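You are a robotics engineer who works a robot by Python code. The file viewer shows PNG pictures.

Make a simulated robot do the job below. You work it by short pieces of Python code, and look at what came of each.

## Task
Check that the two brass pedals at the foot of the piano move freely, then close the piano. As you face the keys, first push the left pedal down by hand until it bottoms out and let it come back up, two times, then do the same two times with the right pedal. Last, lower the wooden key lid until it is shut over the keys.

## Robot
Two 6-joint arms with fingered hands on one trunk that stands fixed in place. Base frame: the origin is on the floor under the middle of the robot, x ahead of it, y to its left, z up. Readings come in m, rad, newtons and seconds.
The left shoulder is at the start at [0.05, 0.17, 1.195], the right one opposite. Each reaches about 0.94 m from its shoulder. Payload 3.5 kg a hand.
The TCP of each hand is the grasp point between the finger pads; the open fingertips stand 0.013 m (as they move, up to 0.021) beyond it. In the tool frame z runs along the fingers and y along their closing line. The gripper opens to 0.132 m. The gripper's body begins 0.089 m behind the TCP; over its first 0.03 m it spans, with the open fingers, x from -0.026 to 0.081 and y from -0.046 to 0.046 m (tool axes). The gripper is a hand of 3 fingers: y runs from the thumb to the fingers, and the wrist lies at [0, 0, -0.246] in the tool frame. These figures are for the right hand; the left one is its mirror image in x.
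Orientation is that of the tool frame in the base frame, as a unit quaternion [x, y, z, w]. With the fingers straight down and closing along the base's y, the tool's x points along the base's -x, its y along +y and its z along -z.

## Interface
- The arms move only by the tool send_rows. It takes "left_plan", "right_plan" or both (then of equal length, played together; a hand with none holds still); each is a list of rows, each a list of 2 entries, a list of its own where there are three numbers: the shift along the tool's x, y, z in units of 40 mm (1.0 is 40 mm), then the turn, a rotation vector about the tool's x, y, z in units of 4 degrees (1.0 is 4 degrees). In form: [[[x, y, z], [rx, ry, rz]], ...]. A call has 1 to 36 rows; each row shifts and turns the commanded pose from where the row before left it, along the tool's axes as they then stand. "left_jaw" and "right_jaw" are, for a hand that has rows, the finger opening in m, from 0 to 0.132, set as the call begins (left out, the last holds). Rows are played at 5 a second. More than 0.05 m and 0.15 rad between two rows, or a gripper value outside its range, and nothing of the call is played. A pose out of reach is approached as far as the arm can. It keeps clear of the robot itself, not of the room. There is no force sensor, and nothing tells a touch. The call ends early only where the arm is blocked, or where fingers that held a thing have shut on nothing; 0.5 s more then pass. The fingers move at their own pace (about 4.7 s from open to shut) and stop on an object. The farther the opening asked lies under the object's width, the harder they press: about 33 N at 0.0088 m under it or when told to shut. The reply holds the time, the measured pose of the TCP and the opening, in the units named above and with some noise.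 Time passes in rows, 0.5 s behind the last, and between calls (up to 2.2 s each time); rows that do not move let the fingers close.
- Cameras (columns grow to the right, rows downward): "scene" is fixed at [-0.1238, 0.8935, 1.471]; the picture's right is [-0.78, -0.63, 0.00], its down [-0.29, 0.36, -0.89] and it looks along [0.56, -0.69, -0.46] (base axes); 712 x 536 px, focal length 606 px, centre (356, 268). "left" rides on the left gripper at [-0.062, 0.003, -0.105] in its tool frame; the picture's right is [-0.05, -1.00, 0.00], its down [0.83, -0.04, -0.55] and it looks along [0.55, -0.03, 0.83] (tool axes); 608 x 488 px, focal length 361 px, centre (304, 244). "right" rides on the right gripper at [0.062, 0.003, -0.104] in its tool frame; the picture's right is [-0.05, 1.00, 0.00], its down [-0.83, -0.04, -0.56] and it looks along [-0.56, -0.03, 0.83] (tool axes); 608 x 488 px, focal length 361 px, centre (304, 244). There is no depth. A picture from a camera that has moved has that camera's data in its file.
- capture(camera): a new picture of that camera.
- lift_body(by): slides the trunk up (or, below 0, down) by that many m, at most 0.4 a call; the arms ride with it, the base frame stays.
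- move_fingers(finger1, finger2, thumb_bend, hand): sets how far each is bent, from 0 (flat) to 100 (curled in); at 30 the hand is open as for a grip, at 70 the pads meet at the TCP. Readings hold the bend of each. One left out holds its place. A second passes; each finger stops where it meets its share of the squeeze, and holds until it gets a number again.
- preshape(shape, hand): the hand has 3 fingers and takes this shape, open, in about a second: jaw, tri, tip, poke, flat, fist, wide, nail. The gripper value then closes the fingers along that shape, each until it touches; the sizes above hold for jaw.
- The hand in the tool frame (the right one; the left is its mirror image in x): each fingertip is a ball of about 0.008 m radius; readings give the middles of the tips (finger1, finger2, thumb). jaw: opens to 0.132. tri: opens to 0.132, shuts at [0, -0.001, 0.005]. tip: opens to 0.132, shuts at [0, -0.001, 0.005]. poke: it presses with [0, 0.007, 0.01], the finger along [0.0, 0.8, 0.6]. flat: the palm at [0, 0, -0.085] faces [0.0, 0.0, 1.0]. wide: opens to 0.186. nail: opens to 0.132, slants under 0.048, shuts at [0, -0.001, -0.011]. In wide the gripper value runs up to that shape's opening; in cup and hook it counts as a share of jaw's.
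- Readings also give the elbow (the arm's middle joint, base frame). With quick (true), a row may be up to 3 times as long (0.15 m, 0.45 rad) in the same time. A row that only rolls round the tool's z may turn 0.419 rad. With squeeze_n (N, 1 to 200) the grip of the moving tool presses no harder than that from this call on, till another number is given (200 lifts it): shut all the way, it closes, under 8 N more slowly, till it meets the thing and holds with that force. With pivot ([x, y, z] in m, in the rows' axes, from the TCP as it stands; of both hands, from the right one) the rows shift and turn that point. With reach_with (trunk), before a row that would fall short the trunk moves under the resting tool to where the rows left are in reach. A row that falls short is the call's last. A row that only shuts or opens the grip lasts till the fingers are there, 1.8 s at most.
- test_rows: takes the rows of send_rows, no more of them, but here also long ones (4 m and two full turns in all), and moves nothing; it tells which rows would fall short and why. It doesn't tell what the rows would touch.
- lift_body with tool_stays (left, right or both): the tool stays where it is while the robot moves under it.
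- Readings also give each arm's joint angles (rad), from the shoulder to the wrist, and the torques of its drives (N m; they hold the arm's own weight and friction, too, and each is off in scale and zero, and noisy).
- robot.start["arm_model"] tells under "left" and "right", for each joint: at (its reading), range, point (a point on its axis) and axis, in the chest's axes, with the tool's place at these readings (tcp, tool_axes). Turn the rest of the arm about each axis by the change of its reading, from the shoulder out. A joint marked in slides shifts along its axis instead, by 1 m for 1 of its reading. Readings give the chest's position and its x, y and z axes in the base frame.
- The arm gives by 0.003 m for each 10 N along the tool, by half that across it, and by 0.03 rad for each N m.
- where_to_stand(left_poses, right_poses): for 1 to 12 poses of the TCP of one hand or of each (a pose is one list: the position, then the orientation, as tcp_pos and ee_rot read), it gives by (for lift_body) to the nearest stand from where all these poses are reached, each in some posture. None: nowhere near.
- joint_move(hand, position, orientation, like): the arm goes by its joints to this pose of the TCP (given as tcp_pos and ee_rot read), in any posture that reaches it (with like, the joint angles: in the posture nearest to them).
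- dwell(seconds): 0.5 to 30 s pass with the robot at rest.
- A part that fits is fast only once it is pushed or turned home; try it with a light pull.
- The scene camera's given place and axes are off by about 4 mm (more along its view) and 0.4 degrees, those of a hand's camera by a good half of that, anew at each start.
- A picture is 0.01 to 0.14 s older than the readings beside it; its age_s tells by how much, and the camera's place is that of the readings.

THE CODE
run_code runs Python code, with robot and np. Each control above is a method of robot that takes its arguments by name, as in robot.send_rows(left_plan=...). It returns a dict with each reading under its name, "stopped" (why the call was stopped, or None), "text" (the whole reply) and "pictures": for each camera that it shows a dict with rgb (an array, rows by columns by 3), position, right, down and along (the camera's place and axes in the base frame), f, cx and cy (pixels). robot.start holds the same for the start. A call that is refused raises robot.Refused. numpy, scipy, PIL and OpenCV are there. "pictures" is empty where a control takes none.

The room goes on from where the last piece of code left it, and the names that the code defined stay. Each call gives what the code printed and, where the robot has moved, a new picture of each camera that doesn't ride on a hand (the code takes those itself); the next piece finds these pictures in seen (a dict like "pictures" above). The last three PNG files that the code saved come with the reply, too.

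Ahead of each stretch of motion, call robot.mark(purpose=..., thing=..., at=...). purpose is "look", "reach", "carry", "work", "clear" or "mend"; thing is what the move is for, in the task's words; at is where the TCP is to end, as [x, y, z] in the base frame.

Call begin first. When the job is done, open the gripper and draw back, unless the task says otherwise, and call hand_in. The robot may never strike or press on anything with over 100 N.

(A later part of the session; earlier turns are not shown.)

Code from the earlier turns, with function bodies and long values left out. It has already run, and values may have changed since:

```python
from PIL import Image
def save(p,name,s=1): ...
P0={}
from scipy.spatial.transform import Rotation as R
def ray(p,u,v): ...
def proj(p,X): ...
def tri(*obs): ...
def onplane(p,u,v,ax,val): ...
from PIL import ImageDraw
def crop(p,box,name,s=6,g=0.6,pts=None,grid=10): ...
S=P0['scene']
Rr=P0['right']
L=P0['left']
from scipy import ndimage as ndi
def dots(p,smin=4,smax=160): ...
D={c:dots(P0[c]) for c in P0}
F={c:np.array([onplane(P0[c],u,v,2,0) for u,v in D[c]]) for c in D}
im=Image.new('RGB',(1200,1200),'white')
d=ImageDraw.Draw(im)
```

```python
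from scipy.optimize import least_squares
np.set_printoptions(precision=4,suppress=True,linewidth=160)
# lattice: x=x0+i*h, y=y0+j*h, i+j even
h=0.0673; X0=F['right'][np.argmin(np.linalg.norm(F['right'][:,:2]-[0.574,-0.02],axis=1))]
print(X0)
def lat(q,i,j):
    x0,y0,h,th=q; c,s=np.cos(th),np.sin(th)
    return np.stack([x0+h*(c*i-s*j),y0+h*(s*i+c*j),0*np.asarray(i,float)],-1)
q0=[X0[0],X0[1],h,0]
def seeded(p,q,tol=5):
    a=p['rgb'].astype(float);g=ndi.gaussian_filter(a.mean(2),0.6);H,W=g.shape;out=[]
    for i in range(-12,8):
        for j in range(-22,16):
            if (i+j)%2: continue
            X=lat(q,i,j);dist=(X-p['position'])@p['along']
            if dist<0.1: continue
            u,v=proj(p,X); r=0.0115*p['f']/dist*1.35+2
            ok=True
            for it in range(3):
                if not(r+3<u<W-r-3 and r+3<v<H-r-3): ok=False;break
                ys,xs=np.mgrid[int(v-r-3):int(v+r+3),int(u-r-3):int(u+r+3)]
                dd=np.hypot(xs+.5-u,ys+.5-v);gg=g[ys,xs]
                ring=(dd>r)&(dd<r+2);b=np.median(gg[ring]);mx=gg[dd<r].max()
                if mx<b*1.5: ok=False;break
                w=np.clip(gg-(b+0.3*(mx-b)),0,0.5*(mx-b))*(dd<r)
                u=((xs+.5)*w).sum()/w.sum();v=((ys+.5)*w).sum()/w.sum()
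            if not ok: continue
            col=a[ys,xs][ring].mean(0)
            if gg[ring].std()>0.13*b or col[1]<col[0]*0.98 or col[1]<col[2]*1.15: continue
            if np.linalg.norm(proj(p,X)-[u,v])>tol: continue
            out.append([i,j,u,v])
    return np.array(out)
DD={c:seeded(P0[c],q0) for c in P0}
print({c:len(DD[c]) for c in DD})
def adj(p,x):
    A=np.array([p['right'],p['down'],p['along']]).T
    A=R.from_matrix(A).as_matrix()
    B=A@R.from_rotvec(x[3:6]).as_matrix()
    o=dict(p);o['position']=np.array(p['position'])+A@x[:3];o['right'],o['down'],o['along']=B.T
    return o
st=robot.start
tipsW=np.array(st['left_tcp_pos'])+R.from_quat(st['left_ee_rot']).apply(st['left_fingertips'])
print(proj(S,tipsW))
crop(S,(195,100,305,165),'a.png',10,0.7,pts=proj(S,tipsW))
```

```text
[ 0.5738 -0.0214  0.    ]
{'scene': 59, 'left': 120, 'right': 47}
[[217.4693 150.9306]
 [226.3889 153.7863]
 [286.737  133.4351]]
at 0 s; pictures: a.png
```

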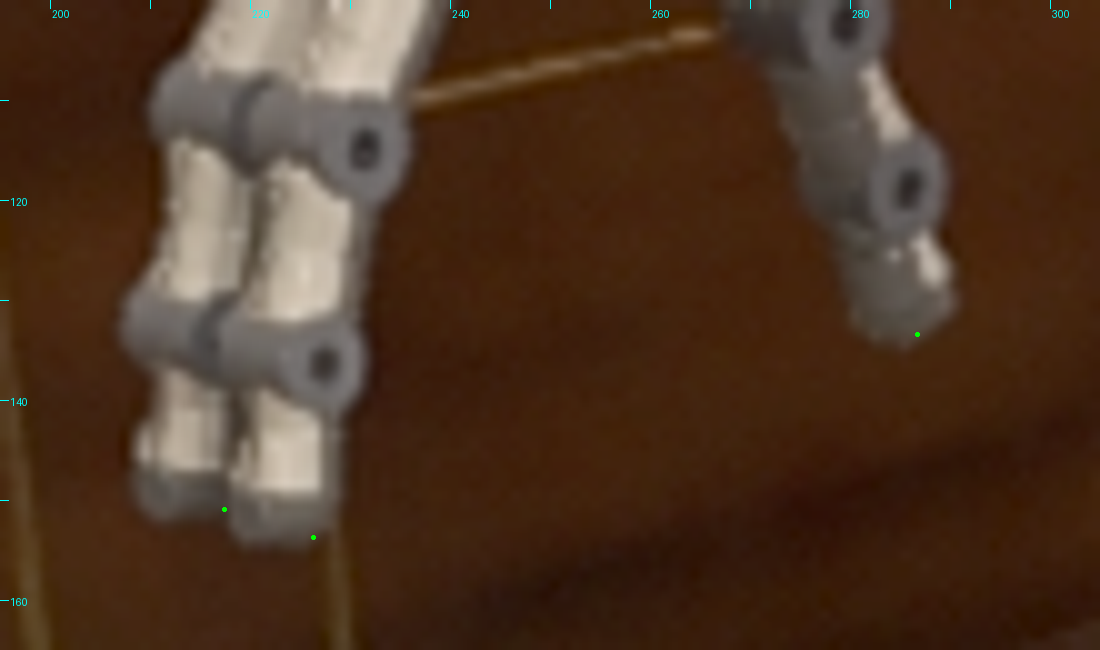

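```python
tipobs=np.array([[213.6,147.3],[223.2,149.8],[285,129.5]])
def res(x):
    cs={'scene':adj(S,x[0:6]),'left':adj(L,x[6:12]),'right':adj(Rr,x[12:18])}
    q=x[18:22];xk,zk,yl,yr,th=x[22:27]
    r=[x[0:3]/np.array([.004,.004,.007]),x[3:6]/0.006,x[6:9]/.003,x[9:12]/.004,x[12:15]/.003,x[15:18]/.004]
    for c in cs:
        d=DD[c]; r.append(((proj(cs[c],lat(q,d[:,0],d[:,1]))-d[:,2:])/0.5).ravel())
    KL=[xk+th*yl,yl,zk];KR=[xk+th*yr,yr,zk]
    r.append((proj(cs['scene'],KL)-[122.7,439.6])/.6);r.append((proj(cs['scene'],KR)-[477.4,218.7])/.6)
    r.append((proj(cs['left'],KL)-[61.3,19.2])/.6);r.append((proj(cs['right'],KR)-[75.7,147])/.6)
    r.append(((proj(cs['scene'],tipsW)-tipobs)/1.2).ravel())
    return np.concatenate(r)
x0=np.r_[np.zeros(18),q0,0.67,0.75,0.53,-0.67,0]
sol=least_squares(res,x0,loss='soft_l1',x_scale=0.005);xc=sol.x
print(xc[:18].reshape(3,6),xc[18:],res(xc)[-14:],np.std(res(xc)[18:-14]))
Sc=adj(S,xc[:6]);Lc=adj(L,xc[6:12]);Rc=adj(Rr,xc[12:18])
# lines parallel to y : intersect in the xz plane
def xz(*obs):
    A=[];b=[]
    for p,u,v in obs:
        o,d=ray(p,u,v);n=np.array([-d[2],d[0]]);n/=np.linalg.norm(n);A.append(n);b.append(n@o[[0,2]])
    return np.linalg.lstsq(np.array(A),np.array(b),rcond=None)[0]
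print('hinge',xz((Sc,100,359.5),(Rc,300,245.6)),xz((Sc,400,208.5),(Rc,460,238.7)))
print('ledge top front',xz((Sc,200,261.5),(Rc,303,293.3)), tri((Sc,372,186.8),(Rc,286,293.7)))
print('ledge bottom front',xz((Sc,215.5,262.3),(Rc,300,283.2)))
print('lip lower',xz((Sc,243,205.3),(Rc,326,343.4)))
print('lip upper front',xz((Sc,243,201),(Rc,326,351.6)))
print('lip upper back',xz((Sc,243,196.6),(Rc,326,360.2)))
print('panel foot',xz((Sc,190,206.5),(Rc,326,377.8)))
print('panel stripe end',tri((Sc,331,146.3),(Rc,371.8,398)),tri((Sc,309.7,153.3),(Rc,439.5,396)))
print('panel bar',xz((Sc,230,190.8),(Rc,390,379.3)))
```

```text
[[-0.0003  0.0014  0.0121 -0.0029  0.0019  0.0027]
 [-0.0009  0.0002  0.0025 -0.0006  0.0041  0.0001]
 [-0.0022  0.0015 -0.0029 -0.0029 -0.0043 -0.0018]] [ 0.5773 -0.0288  0.0674 -0.0006  0.6785  0.7355  0.5286 -0.6986  0.0004] [-0.1199 -0.2978 -0.5278  1.177  -0.0484  0.1428 -0.2386 -0.0201  0.607  -0.1522  0.1334  0.1332 -0.3803 -0.0471] 0.12959611408179353
hinge [0.8375 0.7923] [0.8376 0.7912]
ledge top front [0.851  0.8917] (array([ 0.8495, -0.3843,  0.892 ]), [np.float64(0.0006679128570978306), np.float64(0.0006679128570978147)])
ledge bottom front [0.8428 0.8794]
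lip lower [0.8616 0.9727]
lip upper front [0.8697 0.9785]
lip upper back [0.8785 0.9843]
panel foot [0.8964 0.9962]
panel stripe end (array([ 0.9062, -0.2812,  1.0189]), [np.float64(0.00027049079982608993), np.float64(0.00027049079982571425)]) (array([ 0.9079, -0.2015,  1.018 ]), [np.float64(0.00070685901621682), np.float64(0.0007068590162166608)])
panel bar [0.9011 0.9975]
at 0 s; pictures: none, as the robot has not moved
```

```python
pl={'Lfl':(296.5,491.3),'Lfr':(303.3,486.3),'Lbl':(273.3,474),'Lbr':(280,469),'Rfl':(328.3,464),'Rfr':(334.5,459.3),'Rbl':(305,447.7),'Rbr':(311.3,443.2)}
for z in [0.04,0.05,0.06,0.07,0.08,0.09]:
    Q={k:onplane(Sc,*v,2,z) for k,v in pl.items()}
    print(z,np.mean([q[1] for q in Q.values()]),{k:q[:2].round(3).tolist() for k,q in Q.items()})
print('hinge ends',onplane(Sc,19,399.7,2,0.792),onplane(Sc,449,184,2,0.792))
yL=0.5286
print('keyslip top front',onplane(Sc,121.5,455.5,1,yL+0.002),'top back',onplane(Sc,119,452,1,yL+.002),'bottom',onplane(Sc,124,473,1,yL+.002))
print('cheekblock front top inner',onplane(Sc,118.5,439,1,yL+0.002))
print('keyslip xz',xz((Sc,150,437),(Lc,131,31.5),(Rc,170,130.7)))
print('keybed moulding xz',xz((Sc,130,475),(Rc,170,119.5)))
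cb=onplane(Sc,118.5,439,1,yL+0.002)
co=onplane(Sc,67,471,2,cb[2]);print('cheekblock outer',co)
for uv in [(75,501),(65,474),(48,447),(19,417),(0,392)]: print(uv,onplane(Sc,*uv,1,co[1]))
for uv in [(12,402),(0,376)]: print('lid left edge',uv,onplane(Sc,*uv,1,co[1]-0.002))
yR=-0.17-co[1]
for uv in [(448.3,178),(445.5,153)]: print('lid right edge',uv,onplane(Sc,*uv,1,yR+0.002))
for uv in [(41,258.5),(0,316)]: print('lid right edge R',uv,onplane(Rc,*uv,1,yR+0.002))
for uv in [(495.7,208),(485.3,196.7),(460.5,187.5),(448.5,177.5)]: print('cheek R',uv,onplane(Sc,*uv,1,yR))
crop(S,(380,200,540,420),'a.png',6,0.5)
crop(S,(0,0,460,140),'b.png',3,0.6)
```

```text
0.04 -0.10161065657457148 {'Lfl': [0.838, -0.014], 'Lfr': [0.835, -0.041], 'Lbl': [0.941, -0.019], 'Lbr': [0.939, -0.046], 'Rfl': [0.836, -0.156], 'Rfr': [0.833, -0.184], 'Rbl': [0.942, -0.162], 'Rbr': [0.939, -0.19]}
0.05 -0.0946774705087439 {'Lfl': [0.831, -0.008], 'Lfr': [0.829, -0.035], 'Lbl': [0.934, -0.012], 'Lbr': [0.932, -0.04], 'Rfl': [0.829, -0.149], 'Rfr': [0.827, -0.176], 'Rbl': [0.934, -0.155], 'Rbr': [0.932, -0.183]}
0.06 -0.08774428444291628 {'Lfl': [0.825, -0.002], 'Lfr': [0.822, -0.028], 'Lbl': [0.926, -0.006], 'Lbr': [0.925, -0.033], 'Rfl': [0.822, -0.142], 'Rfr': [0.82, -0.169], 'Rbl': [0.927, -0.148], 'Rbr': [0.925, -0.175]}
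0.07 -0.08081109837708862 {'Lfl': [0.818, 0.004], 'Lfr': [0.815, -0.022], 'Lbl': [0.919, 0.0], 'Lbr': [0.917, -0.027], 'Rfl': [0.816, -0.134], 'Rfr': [0.813, -0.161], 'Rbl': [0.919, -0.14], 'Rbr': [0.917, -0.167]}
0.08 -0.07387791231126103 {'Lfl': [0.811, 0.011], 'Lfr': [0.808, -0.015], 'Lbl': [0.911, 0.007], 'Lbr': [0.91, -0.02], 'Rfl': [0.809, -0.127], 'Rfr': [0.807, -0.154], 'Rbl': [0.912, -0.133], 'Rbr': [0.91, -0.16]}
0.09 -0.06694472624543342 {'Lfl': [0.804, 0.017], 'Lfr': [0.802, -0.009], 'Lbl': [0.904, 0.013], 'Lbr': [0.902, -0.014], 'Rfl': [0.802, -0.12], 'Rfr': [0.8, -0.146], 'Rbl': [0.904, -0.125], 'Rbr': [0.902, -0.152]}
hinge ends [0.8396 0.613  0.792 ] [ 0.8352 -0.785   0.792 ]
keyslip top front [0.6927 0.5306 0.6919] top back [0.6991 0.5306 0.6961] bottom [0.6995 0.5306 0.646 ]
cheekblock front top inner [0.6891 0.5306 0.7318]
keyslip xz [0.6674 0.716 ]
keybed moulding xz [0.6604 0.6731]
cheekblock outer [0.6887 0.6225 0.7318]
(75, 501) [0.6932 0.6225 0.6612]
(65, 474) [0.7013 0.6225 0.717 ]
(48, 447) [0.7405 0.6225 0.7517]
(19, 417) [0.835  0.6225 0.763 ]
(0, 392) [0.8918 0.6225 0.7881]
lid left edge (12, 402) [0.8528 0.6205 0.785 ]
lid left edge (0, 376) [0.87   0.6205 0.832 ]
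lid right edge (448.3, 178) [ 0.8426 -0.7905  0.8096]
lid right edge (445.5, 153) [ 0.8596 -0.7905  0.8909]
lid right edge R (41, 258.5) [ 0.8396 -0.7905  0.7957]
lid right edge R (0, 316) [ 0.86   -0.7905  0.906 ]
cheek R (495.7, 208) [ 0.6645 -0.7925  0.7474]
cheek R (485.3, 196.7) [ 0.7044 -0.7925  0.7762]
cheek R (460.5, 187.5) [ 0.7958 -0.7925  0.7866]
cheek R (448.5, 177.5) [ 0.8431 -0.7925  0.8107]
at 0 s; pictures: a.png, b.png
```

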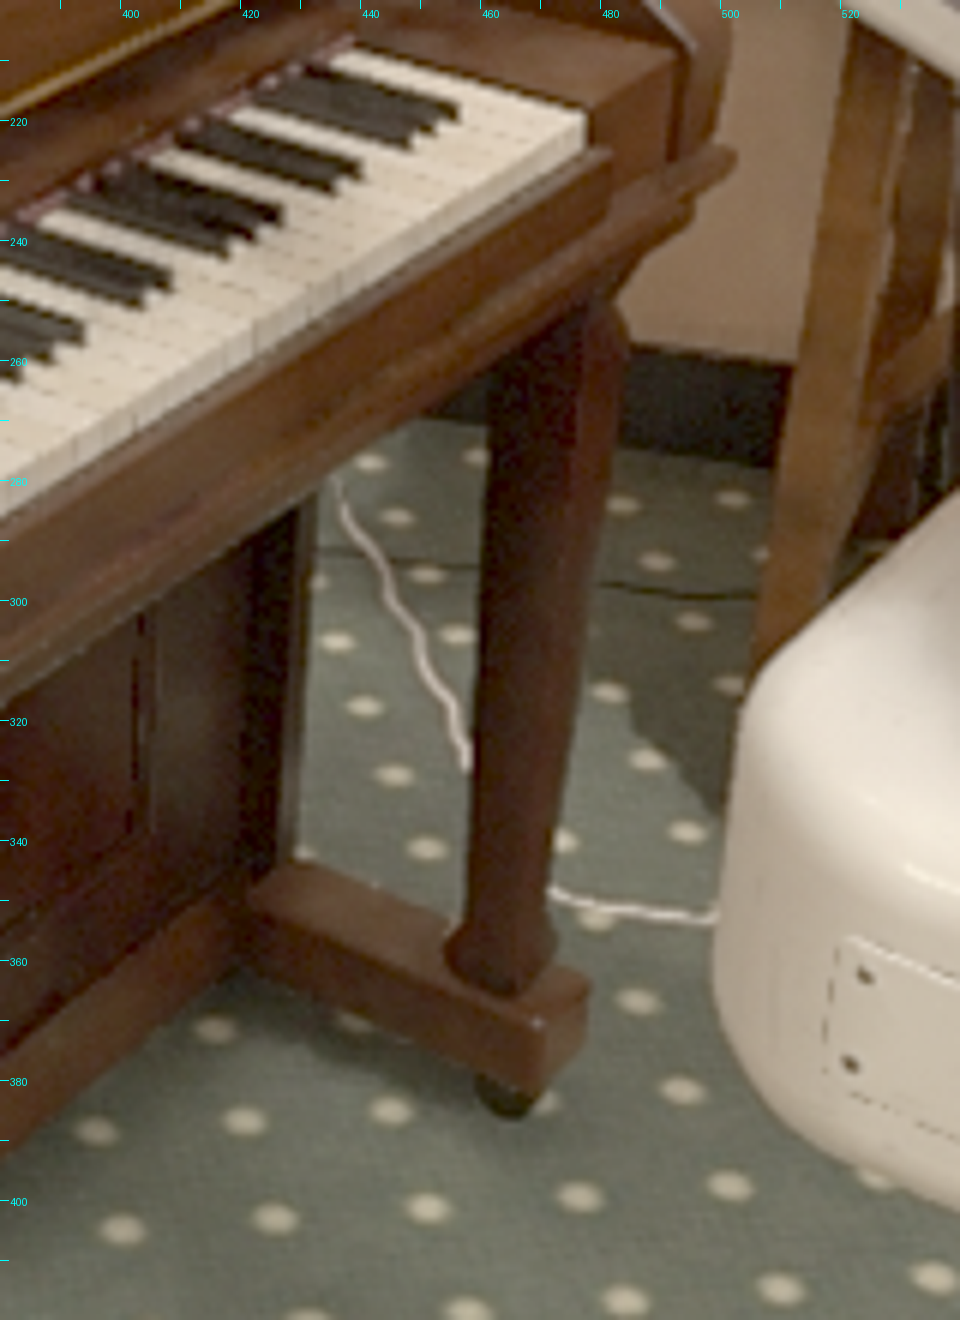

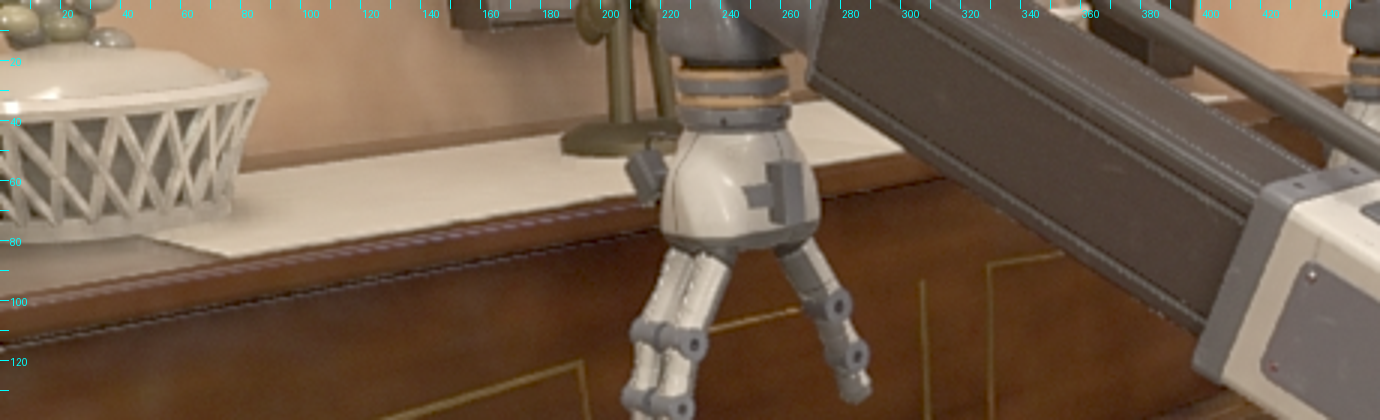

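```python
from scipy.spatial.transform import Slerp
def ori(beta,yaw=0):
    # fingers point forward and beta deg below level; thumb on top
    b=np.radians(beta);z=np.array([np.cos(b),0,-np.sin(b)]);x=np.array([0,-1.,0]);y=np.cross(z,x)
    return R.from_euler('z',yaw,degrees=True)*R.from_matrix(np.array([x,y,z]).T)
def rows_from(p,r,poses):
    rows=[]
    for p2,r2 in poses:
        rows.append([(r.inv().apply(np.array(p2)-p)/0.04).tolist(),(np.degrees((r.inv()*r2).as_rotvec())/4).tolist()])
        p,r=np.array(p2),r2
    return rows
def line(p,r,p2,r2,n,ease=True):
    s=np.arange(1,n+1)/n
    if ease: s=0.5*s+0.5*(0.5-0.5*np.cos(np.pi*s))
    sl=Slerp([0,1],R.concatenate([r,r2]))
    return [(np.array(p)+(np.array(p2)-p)*t,sl(min(t,1))) for t in s]
def pose(r,h): return np.array(r[h+'_tcp_pos']),R.from_quat(r[h+'_ee_rot'])
for b in [50,47,45,42,38]:
    ps=[[0.84,-0.014,0.035]+ori(b,10).as_quat().tolist(),[0.84,-0.014,0.10]+ori(b,10).as_quat().tolist(),[0.84,-0.156,0.035]+ori(b,0).as_quat().tolist()]
    print(b,robot.where_to_stand(right_poses=ps)['text'])
cmd={h:pose(st,h) for h in ['left','right']}
Lp=(np.array([0.47,0.21,1.27]),R.from_euler('y',-22,degrees=True)*cmd['left'][1])
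Rp=(np.array([0.565,-0.07,0.83]),ori(55,10))
n=16
lrows=rows_from(*cmd['left'],line(*cmd['left'],*Lp,n));rrows=rows_from(*cmd['right'],line(*cmd['right'],*Rp,n))
print(max(np.linalg.norm(r[1]) for r in rrows)*np.radians(4),max(np.linalg.norm(r[0]) for r in rrows)*.04)
for p,r in line(*cmd['right'],*Rp,n):
    w=p+r.apply([0,0,-0.246])-[0.05,-0.17,1.195];print(p,np.linalg.norm(w).round(3),np.degrees(np.arcsin(w[2]/np.linalg.norm(w))).round(1))
print(robot.test_rows(left_plan=lrows,right_plan=rrows)['text'])
```

```text
50 by: None
47 by: None
45 by: None
42 by: None
38 by: None
0.14587055834353096 0.03450928113075905
[ 0.5764 -0.332   1.1525] 0.582 20.5
[ 0.5758 -0.3196  1.1373] 0.566 19.4
[ 0.5752 -0.3049  1.1191] 0.548 18.0
[ 0.5745 -0.2879  1.0983] 0.527 16.2
[ 0.5736 -0.2691  1.0751] 0.505 14.0
[ 0.5728 -0.2489  1.0502] 0.484 11.3
[ 0.5718 -0.2277  1.0241] 0.463 8.1
[ 0.5709 -0.2059  0.9973] 0.445 4.5
[ 0.57   -0.1841  0.9705] 0.43 0.5
[ 0.569  -0.1629  0.9444] 0.418 -3.7
[ 0.5682 -0.1427  0.9195] 0.411 -7.9
[ 0.5673 -0.1239  0.8963] 0.408 -11.9
[ 0.5666 -0.1069  0.8755] 0.408 -15.5
[ 0.566  -0.0922  0.8573] 0.41 -18.6
[ 0.5654 -0.0798  0.8421] 0.413 -21.1
[ 0.565 -0.07   0.83 ] 0.417 -23.1
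right hand would fall short: row 10, 11, 12, 13 (row 10: joint 3 at its end (1 is at the shoulder); short by 0.017 m and 0.07 rad; no clear posture reaches the last pose from here; it does with the tool turned by [-0.209, -0.035, -0.157] rad about the base axes; with reach_with the robot looks for a place from which the rows are in reach)
left fingertips at the last pose, as now bent (base frame): [[0.482, 0.285, 1.271], [0.46, 0.285, 1.262], [0.47, 0.136, 1.268]]
right fingertips at the last pose, as now bent (base frame): [[0.51, -0.093, 0.785], [0.506, -0.069, 0.785], [0.627, -0.06, 0.871]]
at 0 s; pictures: scene
```

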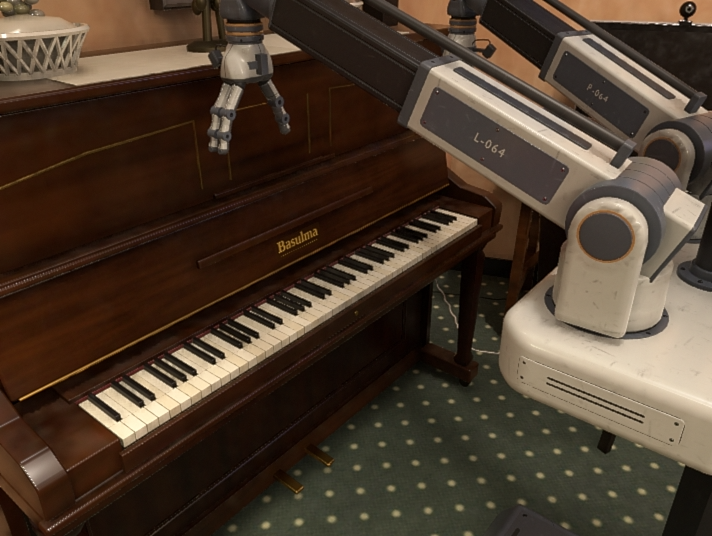

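```python
def wr(p,r,zs=0.515,side=-1):
    w=np.array(p)+r.apply([0,0,-0.246])-[0.05,0.17*side,zs];d=np.linalg.norm(w)
    return round(d,3),round(np.degrees(np.arcsin(w[2]/d)),1)
for x,z in [(0.835,0.04),(0.835,0.09),(0.80,0.04),(0.75,0.04),(0.7,0.2)]:
    for b in [55,45,38,30,20]:
        p=[x,-0.014,z];r=ori(b,11)
        print(x,z,b,wr(p,r),robot.where_to_stand(right_poses=[p+r.as_quat().tolist()])['text'])
```

```text
0.835 0.04 55 (np.float64(0.714), np.float64(-22.5)) by: None
0.835 0.04 45 (np.float64(0.695), np.float64(-25.7)) by: None
0.835 0.04 38 (np.float64(0.687), np.float64(-28.1)) by: None
0.835 0.04 30 (np.float64(0.685), np.float64(-30.9)) by: None
0.835 0.04 20 (np.float64(0.69), np.float64(-34.5)) by: None
0.835 0.09 55 (np.float64(0.696), np.float64(-18.7)) by: None
0.835 0.09 45 (np.float64(0.675), np.float64(-21.8)) by: None
0.835 0.09 38 (np.float64(0.665), np.float64(-24.3)) by: None
0.835 0.09 30 (np.float64(0.66), np.float64(-27.2)) by: None
0.835 0.09 20 (np.float64(0.663), np.float64(-30.9)) by: None
0.8 0.04 55 (np.float64(0.682), np.float64(-23.6)) by: None
0.8 0.04 45 (np.float64(0.664), np.float64(-27.0)) by: None
0.8 0.04 38 (np.float64(0.657), np.float64(-29.5)) by: None
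0.8 0.04 30 (np.float64(0.656), np.float64(-32.5)) by: None
0.8 0.04 20 (np.float64(0.663), np.float64(-36.2)) by: None
0.75 0.04 55 (np.float64(0.638), np.float64(-25.4)) by: None
0.75 0.04 45 (np.float64(0.621), np.float64(-29.0)) by: None
0.75 0.04 38 (np.float64(0.615), np.float64(-31.7)) by: -0.6
0.75 0.04 30 (np.float64(0.615), np.float64(-34.9)) by: None
0.75 0.04 20 (np.float64(0.624), np.float64(-38.8)) by: None
0.7 0.2 55 (np.float64(0.54), np.float64(-12.1)) by: -0.5
0.7 0.2 45 (np.float64(0.514), np.float64(-15.9)) by: -0.6
0.7 0.2 38 (np.float64(0.502), np.float64(-19.0)) by: -0.6
0.7 0.2 30 (np.float64(0.495), np.float64(-22.8)) by: -0.6
0.7 0.2 20 (np.float64(0.495), np.float64(-27.8)) by: -0.6
at 0 s; pictures: scene
```

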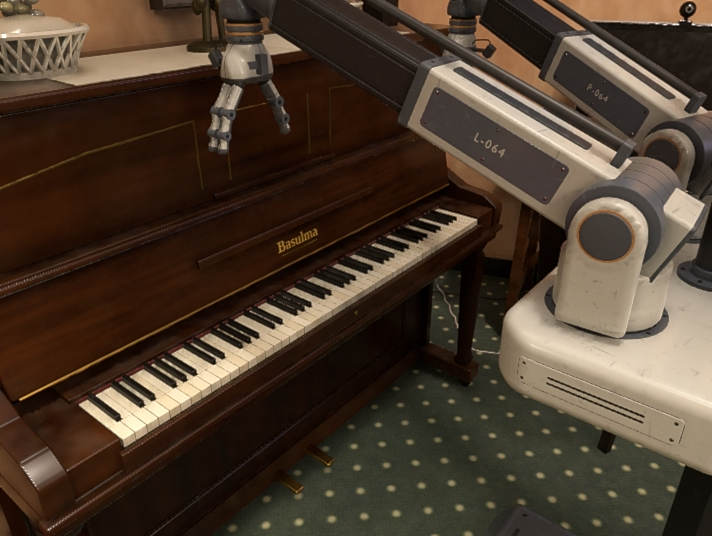

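```python
def tst(poses,h='right'):
    t=robot.test_rows(**{h+'_plan':rows_from(*cmd[h],poses)})['text']
    return t.split('\n')[0][:260]
for x,z in [(0.835,0.04),(0.835,0.03),(0.845,0.03),(0.855,0.03)]:
    for b in [48,45,42,38]:
        p=[x,-0.014,z];r=ori(b,11)
        print(x,z,b,wr(p,r),tst([([0.65,-0.07,0.85],ori(60,10)),(np.array(p)+[0,0,0.68],r)]))
```

```text
0.835 0.04 48 (np.float64(0.7), np.float64(-24.7)) right hand would fall short: row 1, 2 (row 1: joint 6 at its end (1 is at the shoulder); short by 0.03 m and 0.14 rad; no clear posture reaches the last pose from here; with reach_with the robot looks for a place from which the rows are in reach)
0.835 0.04 45 (np.float64(0.695), np.float64(-25.7)) right hand would fall short: row 1, 2 (row 1: joint 6 at its end (1 is at the shoulder); short by 0.03 m and 0.14 rad; no clear posture reaches the last pose from here; with reach_with the robot looks for a place from which the rows are in reach)
0.835 0.04 42 (np.float64(0.691), np.float64(-26.7)) right hand would fall short: row 1, 2 (row 1: joint 6 at its end (1 is at the shoulder); short by 0.03 m and 0.14 rad; no clear posture reaches the last pose from here; with reach_with the robot looks for a place from which the rows are in reach)
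0.835 0.04 38 (np.float64(0.687), np.float64(-28.1)) right hand would fall short: row 1, 2 (row 1: joint 6 at its end (1 is at the shoulder); short by 0.03 m and 0.14 rad; another posture of the arm reaches the last pose; with reach_with the robot looks for a place from which the rows are in reach)
0.835 0.03 48 (np.float64(0.704), np.float64(-25.4)) right hand would fall short: row 1, 2 (row 1: joint 6 at its end (1 is at the shoulder); short by 0.03 m and 0.14 rad; no clear posture reaches the last pose from here; with reach_with the robot looks for a place from which the rows are in reach)
0.835 0.03 45 (np.float64(0.699), np.float64(-26.4)) right hand would fall short: row 1, 2 (row 1: joint 6 at its end (1 is at the shoulder); short by 0.03 m and 0.14 rad; no clear posture reaches the last pose from here; with reach_with the robot looks for a place from which the rows are in reach)
0.835 0.03 42 (np.float64(0.696), np.float64(-27.4)) right hand would fall short: row 1, 2 (row 1: joint 6 at its end (1 is at the shoulder); short by 0.03 m and 0.14 rad; no clear posture reaches the last pose from here; with reach_with the robot looks for a place from which the rows are in reach)
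0.835 0.03 38 (np.float64(0.692), np.float64(-28.8)) right hand would fall short: row 1, 2 (row 1: joint 6 at its end (1 is at the shoulder); short by 0.03 m and 0.14 rad; another posture of the arm reaches the last pose; with reach_with the robot looks for a place from which the rows are in reach)
0.845 0.03 48 (np.float64(0.713), np.float64(-25.1)) right hand would fall short: row 1, 2 (row 1: joint 6 at its end (1 is at the shoulder); short by 0.03 m and 0.14 rad; no clear posture reaches the last pose from here; with reach_with the robot looks for a place from which the rows are in reach)
0.845 0.03 45 (np.float64(0.708), np.float64(-26.1)) right hand would fall short: row 1, 2 (row 1: joint 6 at its end (1 is at the shoulder); short by 0.03 m and 0.14 rad; no clear posture reaches the last pose from here; with reach_with the robot looks for a place from which the rows are in reach)
0.845 0.03 42 (np.float64(0.704), np.float64(-27.1)) right hand would fall short: row 1, 2 (row 1: joint 6 at its end (1 is at the shoulder); short by 0.03 m and 0.14 rad; no clear posture reaches the last pose from here; with reach_with the robot looks for a place from which the rows are in reach)
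0.845 0.03 38 (np.float64(0.701), np.float64(-28.4)) right hand would fall short: row 1, 2 (row 1: joint 6 at its end (1 is at the shoulder); short by 0.03 m and 0.14 rad; no clear posture reaches the last pose from here; with reach_with the robot looks for a place from which the rows are in reach)
0.855 0.03 48 (np.float64(0.722), np.float64(-24.8)) right hand would fall short: row 1, 2 (row 1: joint 6 at its end (1 is at the shoulder); short by 0.03 m and 0.14 rad; no clear posture reaches the last pose from here; with reach_with the robot looks for a place from which the rows are in reach)
0.855 0.03 45 (np.float64(0.717), np.float64(-25.7)) right hand would fall short: row 1, 2 (row 1: joint 6 at its end (1 is at the shoulder); short by 0.03 m and 0.14 rad; no clear posture reaches the last pose from here; with reach_with the robot looks for a place from which the rows are in reach)
0.855 0.03 42 (np.float64(0.713), np.float64(-26.7)) right hand would fall short: row 1, 2 (row 1: joint 6 at its end (1 is at the shoulder); short by 0.03 m and 0.14 rad; no clear posture reaches the last pose from here; with reach_with the robot looks for a place from which the rows are in reach)
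0.855 0.03 38 (np.float64(0.709), np.float64(-28.0)) right hand would fall short: row 1, 2 (row 1: joint 6 at its end (1 is at the shoulder); short by 0.03 m and 0.14 rad; no clear posture reaches the last pose from here; with reach_with the robot looks for a place from which the rows are in reach)
at 0 s; pictures: scene
```

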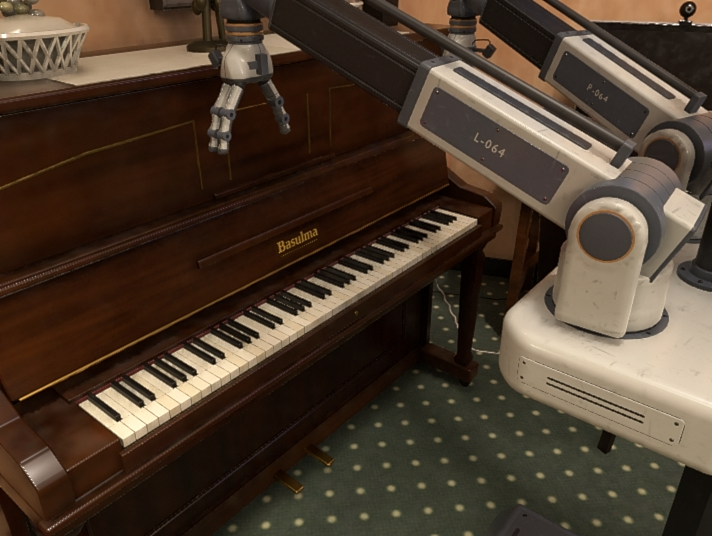

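```python
def ori(beta,yaw=0):
    # fingers point forward and beta deg below level; two fingers on top, thumb below
    b=np.radians(beta);z=np.array([np.cos(b),0,-np.sin(b)]);x=np.array([0,1.,0]);y=np.cross(z,x)
    return R.from_euler('z',yaw,degrees=True)*R.from_matrix(np.array([x,y,z]).T)
def ayaw(p): return np.degrees(np.arctan2(p[1]+0.17,p[0]-0.05))
for x,z in [(0.835,0.04),(0.835,0.03),(0.845,0.04),(0.845,0.03)]:
    for b in [48,45,42,38]:
        p=[x,-0.014,z];r=ori(b,ayaw(p))
        print(x,z,b,wr(p,r),tst([([0.65,-0.07,0.85],ori(60,9.5)),(np.array(p)+[0,0,0.68],r)])[:150])
Rp=(np.array([0.565,-0.068,0.82]),ori(62,11.2))
n=16
lrows=rows_from(*cmd['left'],line(*cmd['left'],*Lp,n));rrows=rows_from(*cmd['right'],line(*cmd['right'],*Rp,n))
print(max(np.linalg.norm(r[1]) for r in rrows)*np.radians(4),max(np.linalg.norm(r[0]) for r in rrows)*.04)
print([wr(p,r,1.195)[0] for p,r in line(*cmd['right'],*Rp,n)])
print(robot.test_rows(left_plan=lrows,right_plan=rrows)['text'])
```

```text
0.835 0.04 48 (np.float64(0.7), np.float64(-24.7)) every row is in reach
0.835 0.04 45 (np.float64(0.695), np.float64(-25.7)) every row is in reach
0.835 0.04 42 (np.float64(0.691), np.float64(-26.7)) every row is in reach
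0.835 0.04 38 (np.float64(0.687), np.float64(-28.1)) every row is in reach
0.835 0.03 48 (np.float64(0.704), np.float64(-25.4)) right hand would fall short: row 2 (row 2: joint 3 at its end (1 is at the shoulder); short by 0.005 m and 0.0 rad; the last pose is in reach with the
0.835 0.03 45 (np.float64(0.699), np.float64(-26.4)) every row is in reach
0.835 0.03 42 (np.float64(0.696), np.float64(-27.4)) every row is in reach
0.835 0.03 38 (np.float64(0.692), np.float64(-28.8)) every row is in reach
0.845 0.04 48 (np.float64(0.709), np.float64(-24.4)) right hand would fall short: row 2 (row 2: joint 3 at its end (1 is at the shoulder); short by 0.01 m and 0.0 rad; the last pose is in reach with the 
0.845 0.04 45 (np.float64(0.704), np.float64(-25.3)) right hand would fall short: row 2 (row 2: joint 3 at its end (1 is at the shoulder); short by 0.005 m and 0.0 rad; the last pose is in reach with the
0.845 0.04 42 (np.float64(0.7), np.float64(-26.3)) every row is in reach
0.845 0.04 38 (np.float64(0.696), np.float64(-27.7)) every row is in reach
0.845 0.03 48 (np.float64(0.713), np.float64(-25.1)) right hand would fall short: row 2 (row 2: joint 3 at its end (1 is at the shoulder); short by 0.014 m and 0.0 rad; the last pose is in reach with the
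0.845 0.03 45 (np.float64(0.708), np.float64(-26.1)) right hand would fall short: row 2 (row 2: joint 3 at its end (1 is at the shoulder); short by 0.01 m and 0.017 rad; the last pose is in reach with th
0.845 0.03 42 (np.float64(0.704), np.float64(-27.1)) right hand would fall short: row 2 (row 2: joint 3 at its end (1 is at the shoulder); short by 0.005 m and 0.0 rad; the last pose is in reach with the
0.845 0.03 38 (np.float64(0.701), np.float64(-28.4)) every row is in reach
0.11571542707679794 0.035233101612573724
[np.float64(0.586), np.float64(0.574), np.float64(0.56), np.float64(0.544), np.float64(0.526), np.float64(0.508), np.float64(0.49), np.float64(0.473), np.float64(0.459), np.float64(0.447), np.float64(0.439), np.float64(0.434), np.float64(0.433), np.float64(0.433), np.float64(0.436), np.float64(0.439)]
every row is in reach
left fingertips at the last pose, as now bent (base frame): [[0.482, 0.285, 1.271], [0.46, 0.285, 1.262], [0.47, 0.136, 1.268]]
right fingertips at the last pose, as now bent (base frame): [[0.629, -0.044, 0.852], [0.633, -0.067, 0.852], [0.502, -0.081, 0.782]]
at 0 s; pictures: scene
```

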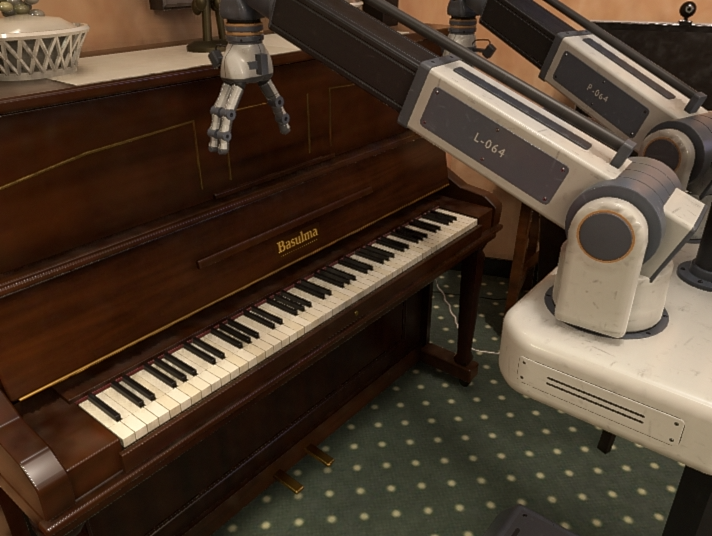

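```python
for uv in [(391,483),(509,487),(403,580),(511,585)]: print('stool foot',onplane(Lc,uv[0]/2,uv[1]/2,2,0))
for z in [0.45,0.5,0.55]:
    print(z,[onplane(Lc,uv[0]/2,uv[1]/2,2,z)[:2].round(3).tolist() for uv in [(266,680),(503,680),(503,820),(305,818)]])
print('platform',[onplane(Lc,uv[0]/2,uv[1]/2,2,1.05)[:2].round(3).tolist() for uv in [(452,974),(460,920)]])
print('platform scene',[onplane(Sc,uv[0]/2,uv[1]/2,2,1.055)[:2].round(3).tolist() for uv in [(1010,640),(1040,690),(1424,850),(1110,540)]])
print('base',[onplane(Lc,uv[0]/2,uv[1]/2,2,0.0)[:2].round(3).tolist() for uv in [(590,305),(835,318)]],[onplane(Lc,uv[0]/2,uv[1]/2,2,0.15)[:2].round(3).tolist() for uv in [(622,300),(805,308)]])
print('black leg',onplane(Lc,1115/2,362/2,2,0),onplane(Sc,1208/2,900/2,2,0),onplane(Rc,218/2,62/2,2,0))
print('keybed underside edge', [onplane(Sc,380,317,0,x) for x in (0.655,0.67,0.68)])
print('moulding right corner',tri((Sc,502.5,225),(Rc,1,127)))
```

```text
stool foot [-0.1617  0.6287  0.    ]
stool foot [-0.1589  0.376   0.    ]
stool foot [-0.436   0.6315  0.    ]
stool foot [-0.4386  0.3776  0.    ]
0.45 [[-0.275, 0.743], [-0.254, 0.338], [-0.672, 0.35], [-0.685, 0.75]]
0.5 [[-0.216, 0.712], [-0.197, 0.331], [-0.59, 0.342], [-0.602, 0.718]]
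0.55 [[-0.158, 0.68], [-0.14, 0.323], [-0.508, 0.333], [-0.519, 0.686]]
platform [[0.112, 0.295], [0.192, 0.284]]
platform scene [[0.143, 0.264], [0.104, 0.304], [-0.103, 0.313], [0.148, 0.094]]
base [[0.254, 0.218], [0.253, -0.24]] [[0.318, 0.165], [0.32, -0.135]]
black leg [ 0.1938 -0.8022  0.    ] [ 0.1886 -0.8058  0.    ] [ 0.5542 -0.9426  0.    ]
keybed underside edge [array([ 0.655 , -0.1691,  0.648 ]), array([ 0.67  , -0.1896,  0.6322]), array([ 0.68  , -0.2032,  0.6216])]
moulding right corner (array([ 0.6597, -0.8512,  0.6704]), [np.float64(0.0012802148308020027), np.float64(0.0012802148308018642)])
at 0 s; pictures: none, as the robot has not moved
```

```python
LOG=[]
def show(r):
    LOG.append(r)
    print('t',r['t'],'stopped',r['stopped'])
    for k in ['right_tcp_pos','right_ee_rot','right_width','right_bend','right_fingertips','right_joint angles','right_joint torques','left_tcp_pos','trunk travel left (down, up)','chest position']:
        print('  ',k,r.get(k))
def snap(c):
    p=robot.capture(camera=c)['pictures'][c]
    return adj(p,{'scene':xc[:6],'left':xc[6:12],'right':xc[12:18]}[c])
robot.mark(purpose='reach',thing='left pedal',at=[0.84,-0.014,0.085])
r=robot.send_rows(left_plan=lrows,right_plan=rrows,right_jaw=0.0)
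cmd['left']=Lp;cmd['right']=Rp
show(r);print(r['text'])
R1=snap('right');L1=snap('left');S1=snap('scene')
save(R1,'a.png',1.5);save(L1,'b.png',1.5)
crop(S1,(380,90,510,240),'c.png',8,0.5)
```

```text
t 4.5 stopped None
   right_tcp_pos [0.5622, -0.0692, 0.8222]
   right_ee_rot [0.616, 0.749, 0.187, 0.154]
   right_width 0.0172
   right_bend [66.0, 66.0, 63.0]
   right_fingertips [[0.0124, 0.014, 0.0044], [-0.012, 0.0145, 0.0046], [0.0001, -0.0196, 0.0043]]
   right_joint angles [-0.195, 1.206, 0.0, 0.016, -0.002, -0.716, -0.002]
   right_joint torques [0.44, 14.06, -0.2, -10.56, 0.06, 0.46, 0.01]
   left_tcp_pos [0.4699, 0.2101, 1.2697]
   trunk travel left (down, up) [-0.68, 0.03]
   chest position [0.0005, -0.0011, 1.1948]
t: 4.5
left_tcp_pos: [0.4699, 0.2101, 1.2697]
left_ee_rot: [0.001, 0.982, 0.001, 0.19]
left_width: 0.132
left_shape: jaw
left_bend: [30.0, 30.0, 30.0]
left_fingertips: [[-0.0116, 0.0734, 0.0051], [0.0118, 0.0744, 0.0053], [0.0001, -0.0753, 0.0045]]
left_joint angles: [0.12, 2.32, 0.0, 0.03, 0.045, -1.939, 1.473]
left_joint torques: [-1.18, 7.53, 2.26, 16.09, 0.33, 0.42, 0.16]
left_elbow: [0.3009, 0.2011, 1.4316]
right_tcp_pos: [0.5622, -0.0692, 0.8222]
right_ee_rot: [0.616, 0.749, 0.187, 0.154]
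right_width: 0.0172
right_shape: jaw
right_bend: [66.0, 66.0, 63.0]
right_fingertips: [[0.0124, 0.014, 0.0044], [-0.012, 0.0145, 0.0046], [0.0001, -0.0196, 0.0043]]
right_joint angles: [-0.195, 1.206, 0.0, 0.016, -0.002, -0.716, -0.002]
right_joint torques: [0.44, 14.06, -0.2, -10.56, 0.06, 0.46, 0.01]
right_elbow: [0.3555, -0.1078, 1.0765]
left joints allow a turn about the tool's z of: [4.363, -1.396]
right joints allow a turn about the tool's z of: [2.967, -2.967]
trunk travel left (down, up): [-0.68, 0.03]
chest position: [0.0005, -0.0011, 1.1948]
chest axes: [[1.0, 0.0, -0.0006], [0.0, 1.0, -0.0001], [0.0006, 0.0001, 1.0]]
at 5 s; pictures: scene, a.png, b.png, c.png
```

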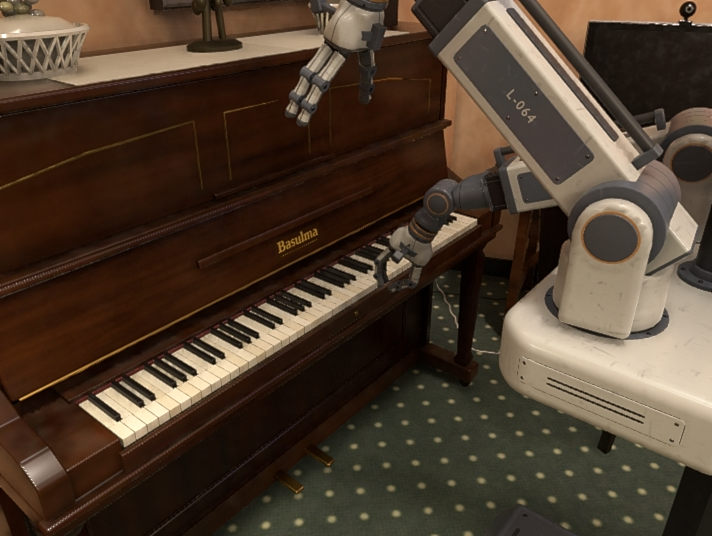

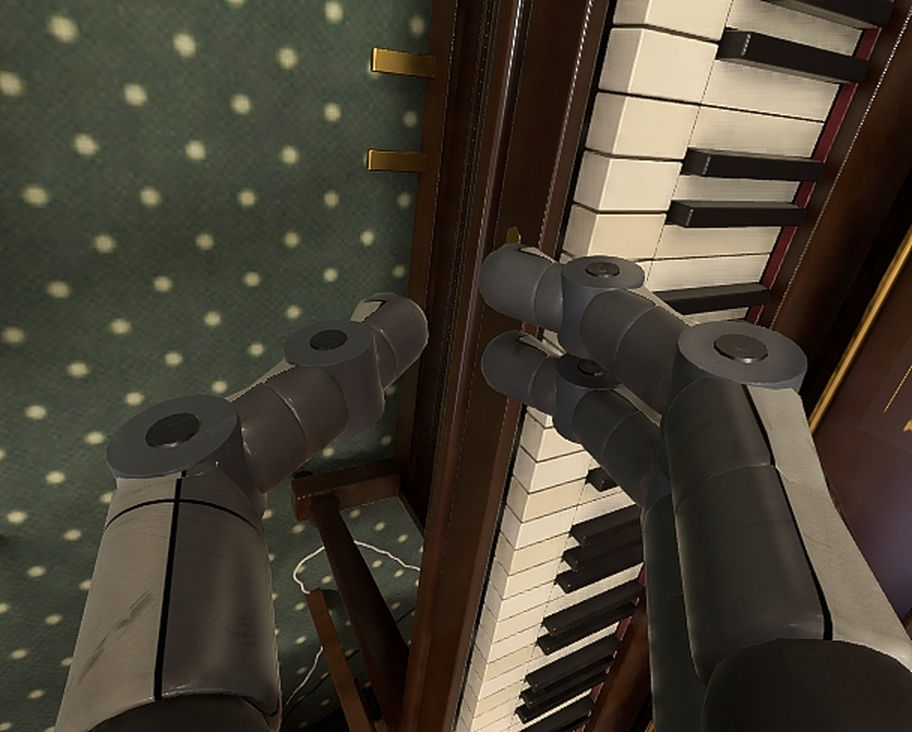

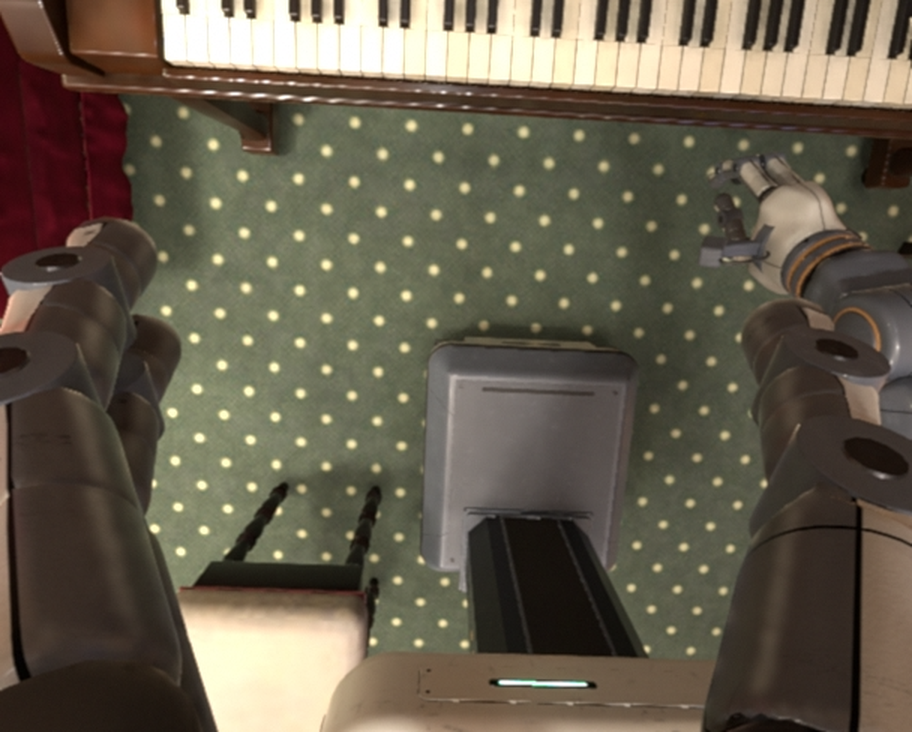

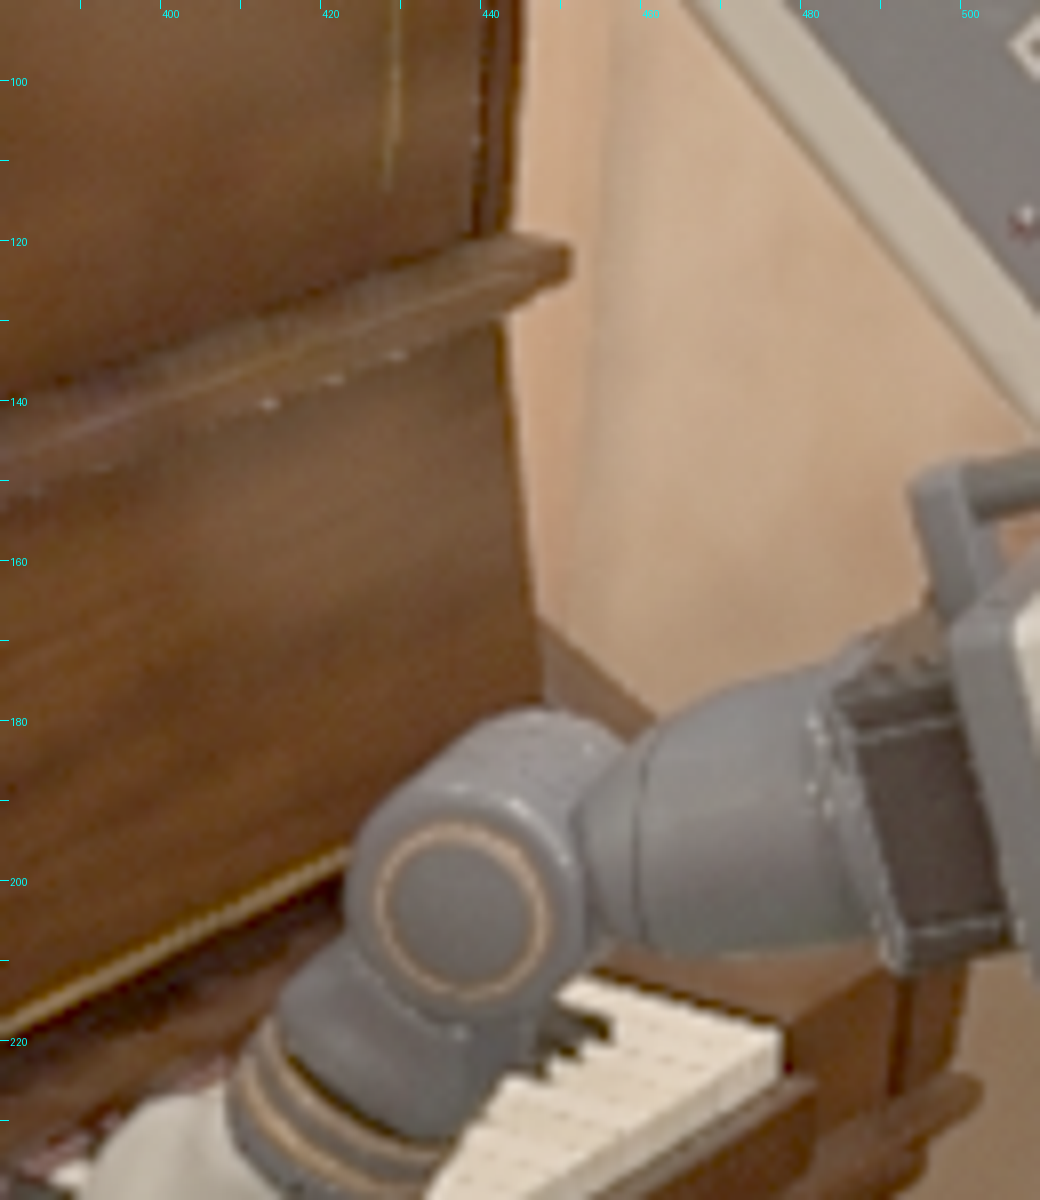

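```python
for y in [-0.79,-0.795,-0.80]:
    print(y,[onplane(S1,*uv,1,y)[[0,2]].round(4).tolist() for uv in [(448,178),(446.8,163),(443,130),(451.3,124.5),(451.3,120.6),(444,118.8),(439,119.3)]])
crop(R1,(225,15,305,125),'a.png',10,0.7)
crop(L1,(100,340,320,488),'b.png',5,0.9)
print('stool front-left top',tri((Lc,142,323.5),(L1,120,393)),'front-right',tri((Lc,250.5,325.5),(L1,243,396.5)))
print('platform front corner', [onplane(L1,*uv,0,0.11) for uv in [(215,480)]])
```

```text
-0.79 [[0.8434, 0.8096], [0.8519, 0.8589], [0.8742, 0.9638], [0.8453, 0.986], [0.8463, 0.9982], [0.8732, 0.9998], [0.8915, 0.9955]]
-0.795 [[0.8463, 0.8076], [0.8548, 0.8571], [0.8772, 0.9623], [0.8482, 0.9846], [0.8492, 0.9968], [0.8762, 0.9984], [0.8945, 0.9941]]
-0.8 [[0.8492, 0.8057], [0.8577, 0.8553], [0.8801, 0.9608], [0.8511, 0.9831], [0.8521, 0.9954], [0.8791, 0.997], [0.8975, 0.9927]]
stool front-left top (array([-0.133 ,  0.6646,  0.5057]), [np.float64(0.00012088880774946605), np.float64(0.00012088880774943936)]) front-right (array([-0.1435,  0.3346,  0.4881]), [np.float64(0.0006296254466572347), np.float64(0.0006296254466572872)])
platform front corner [array([0.11  , 0.2966, 1.0145])]
at 5 s; pictures: a.png, b.png
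```

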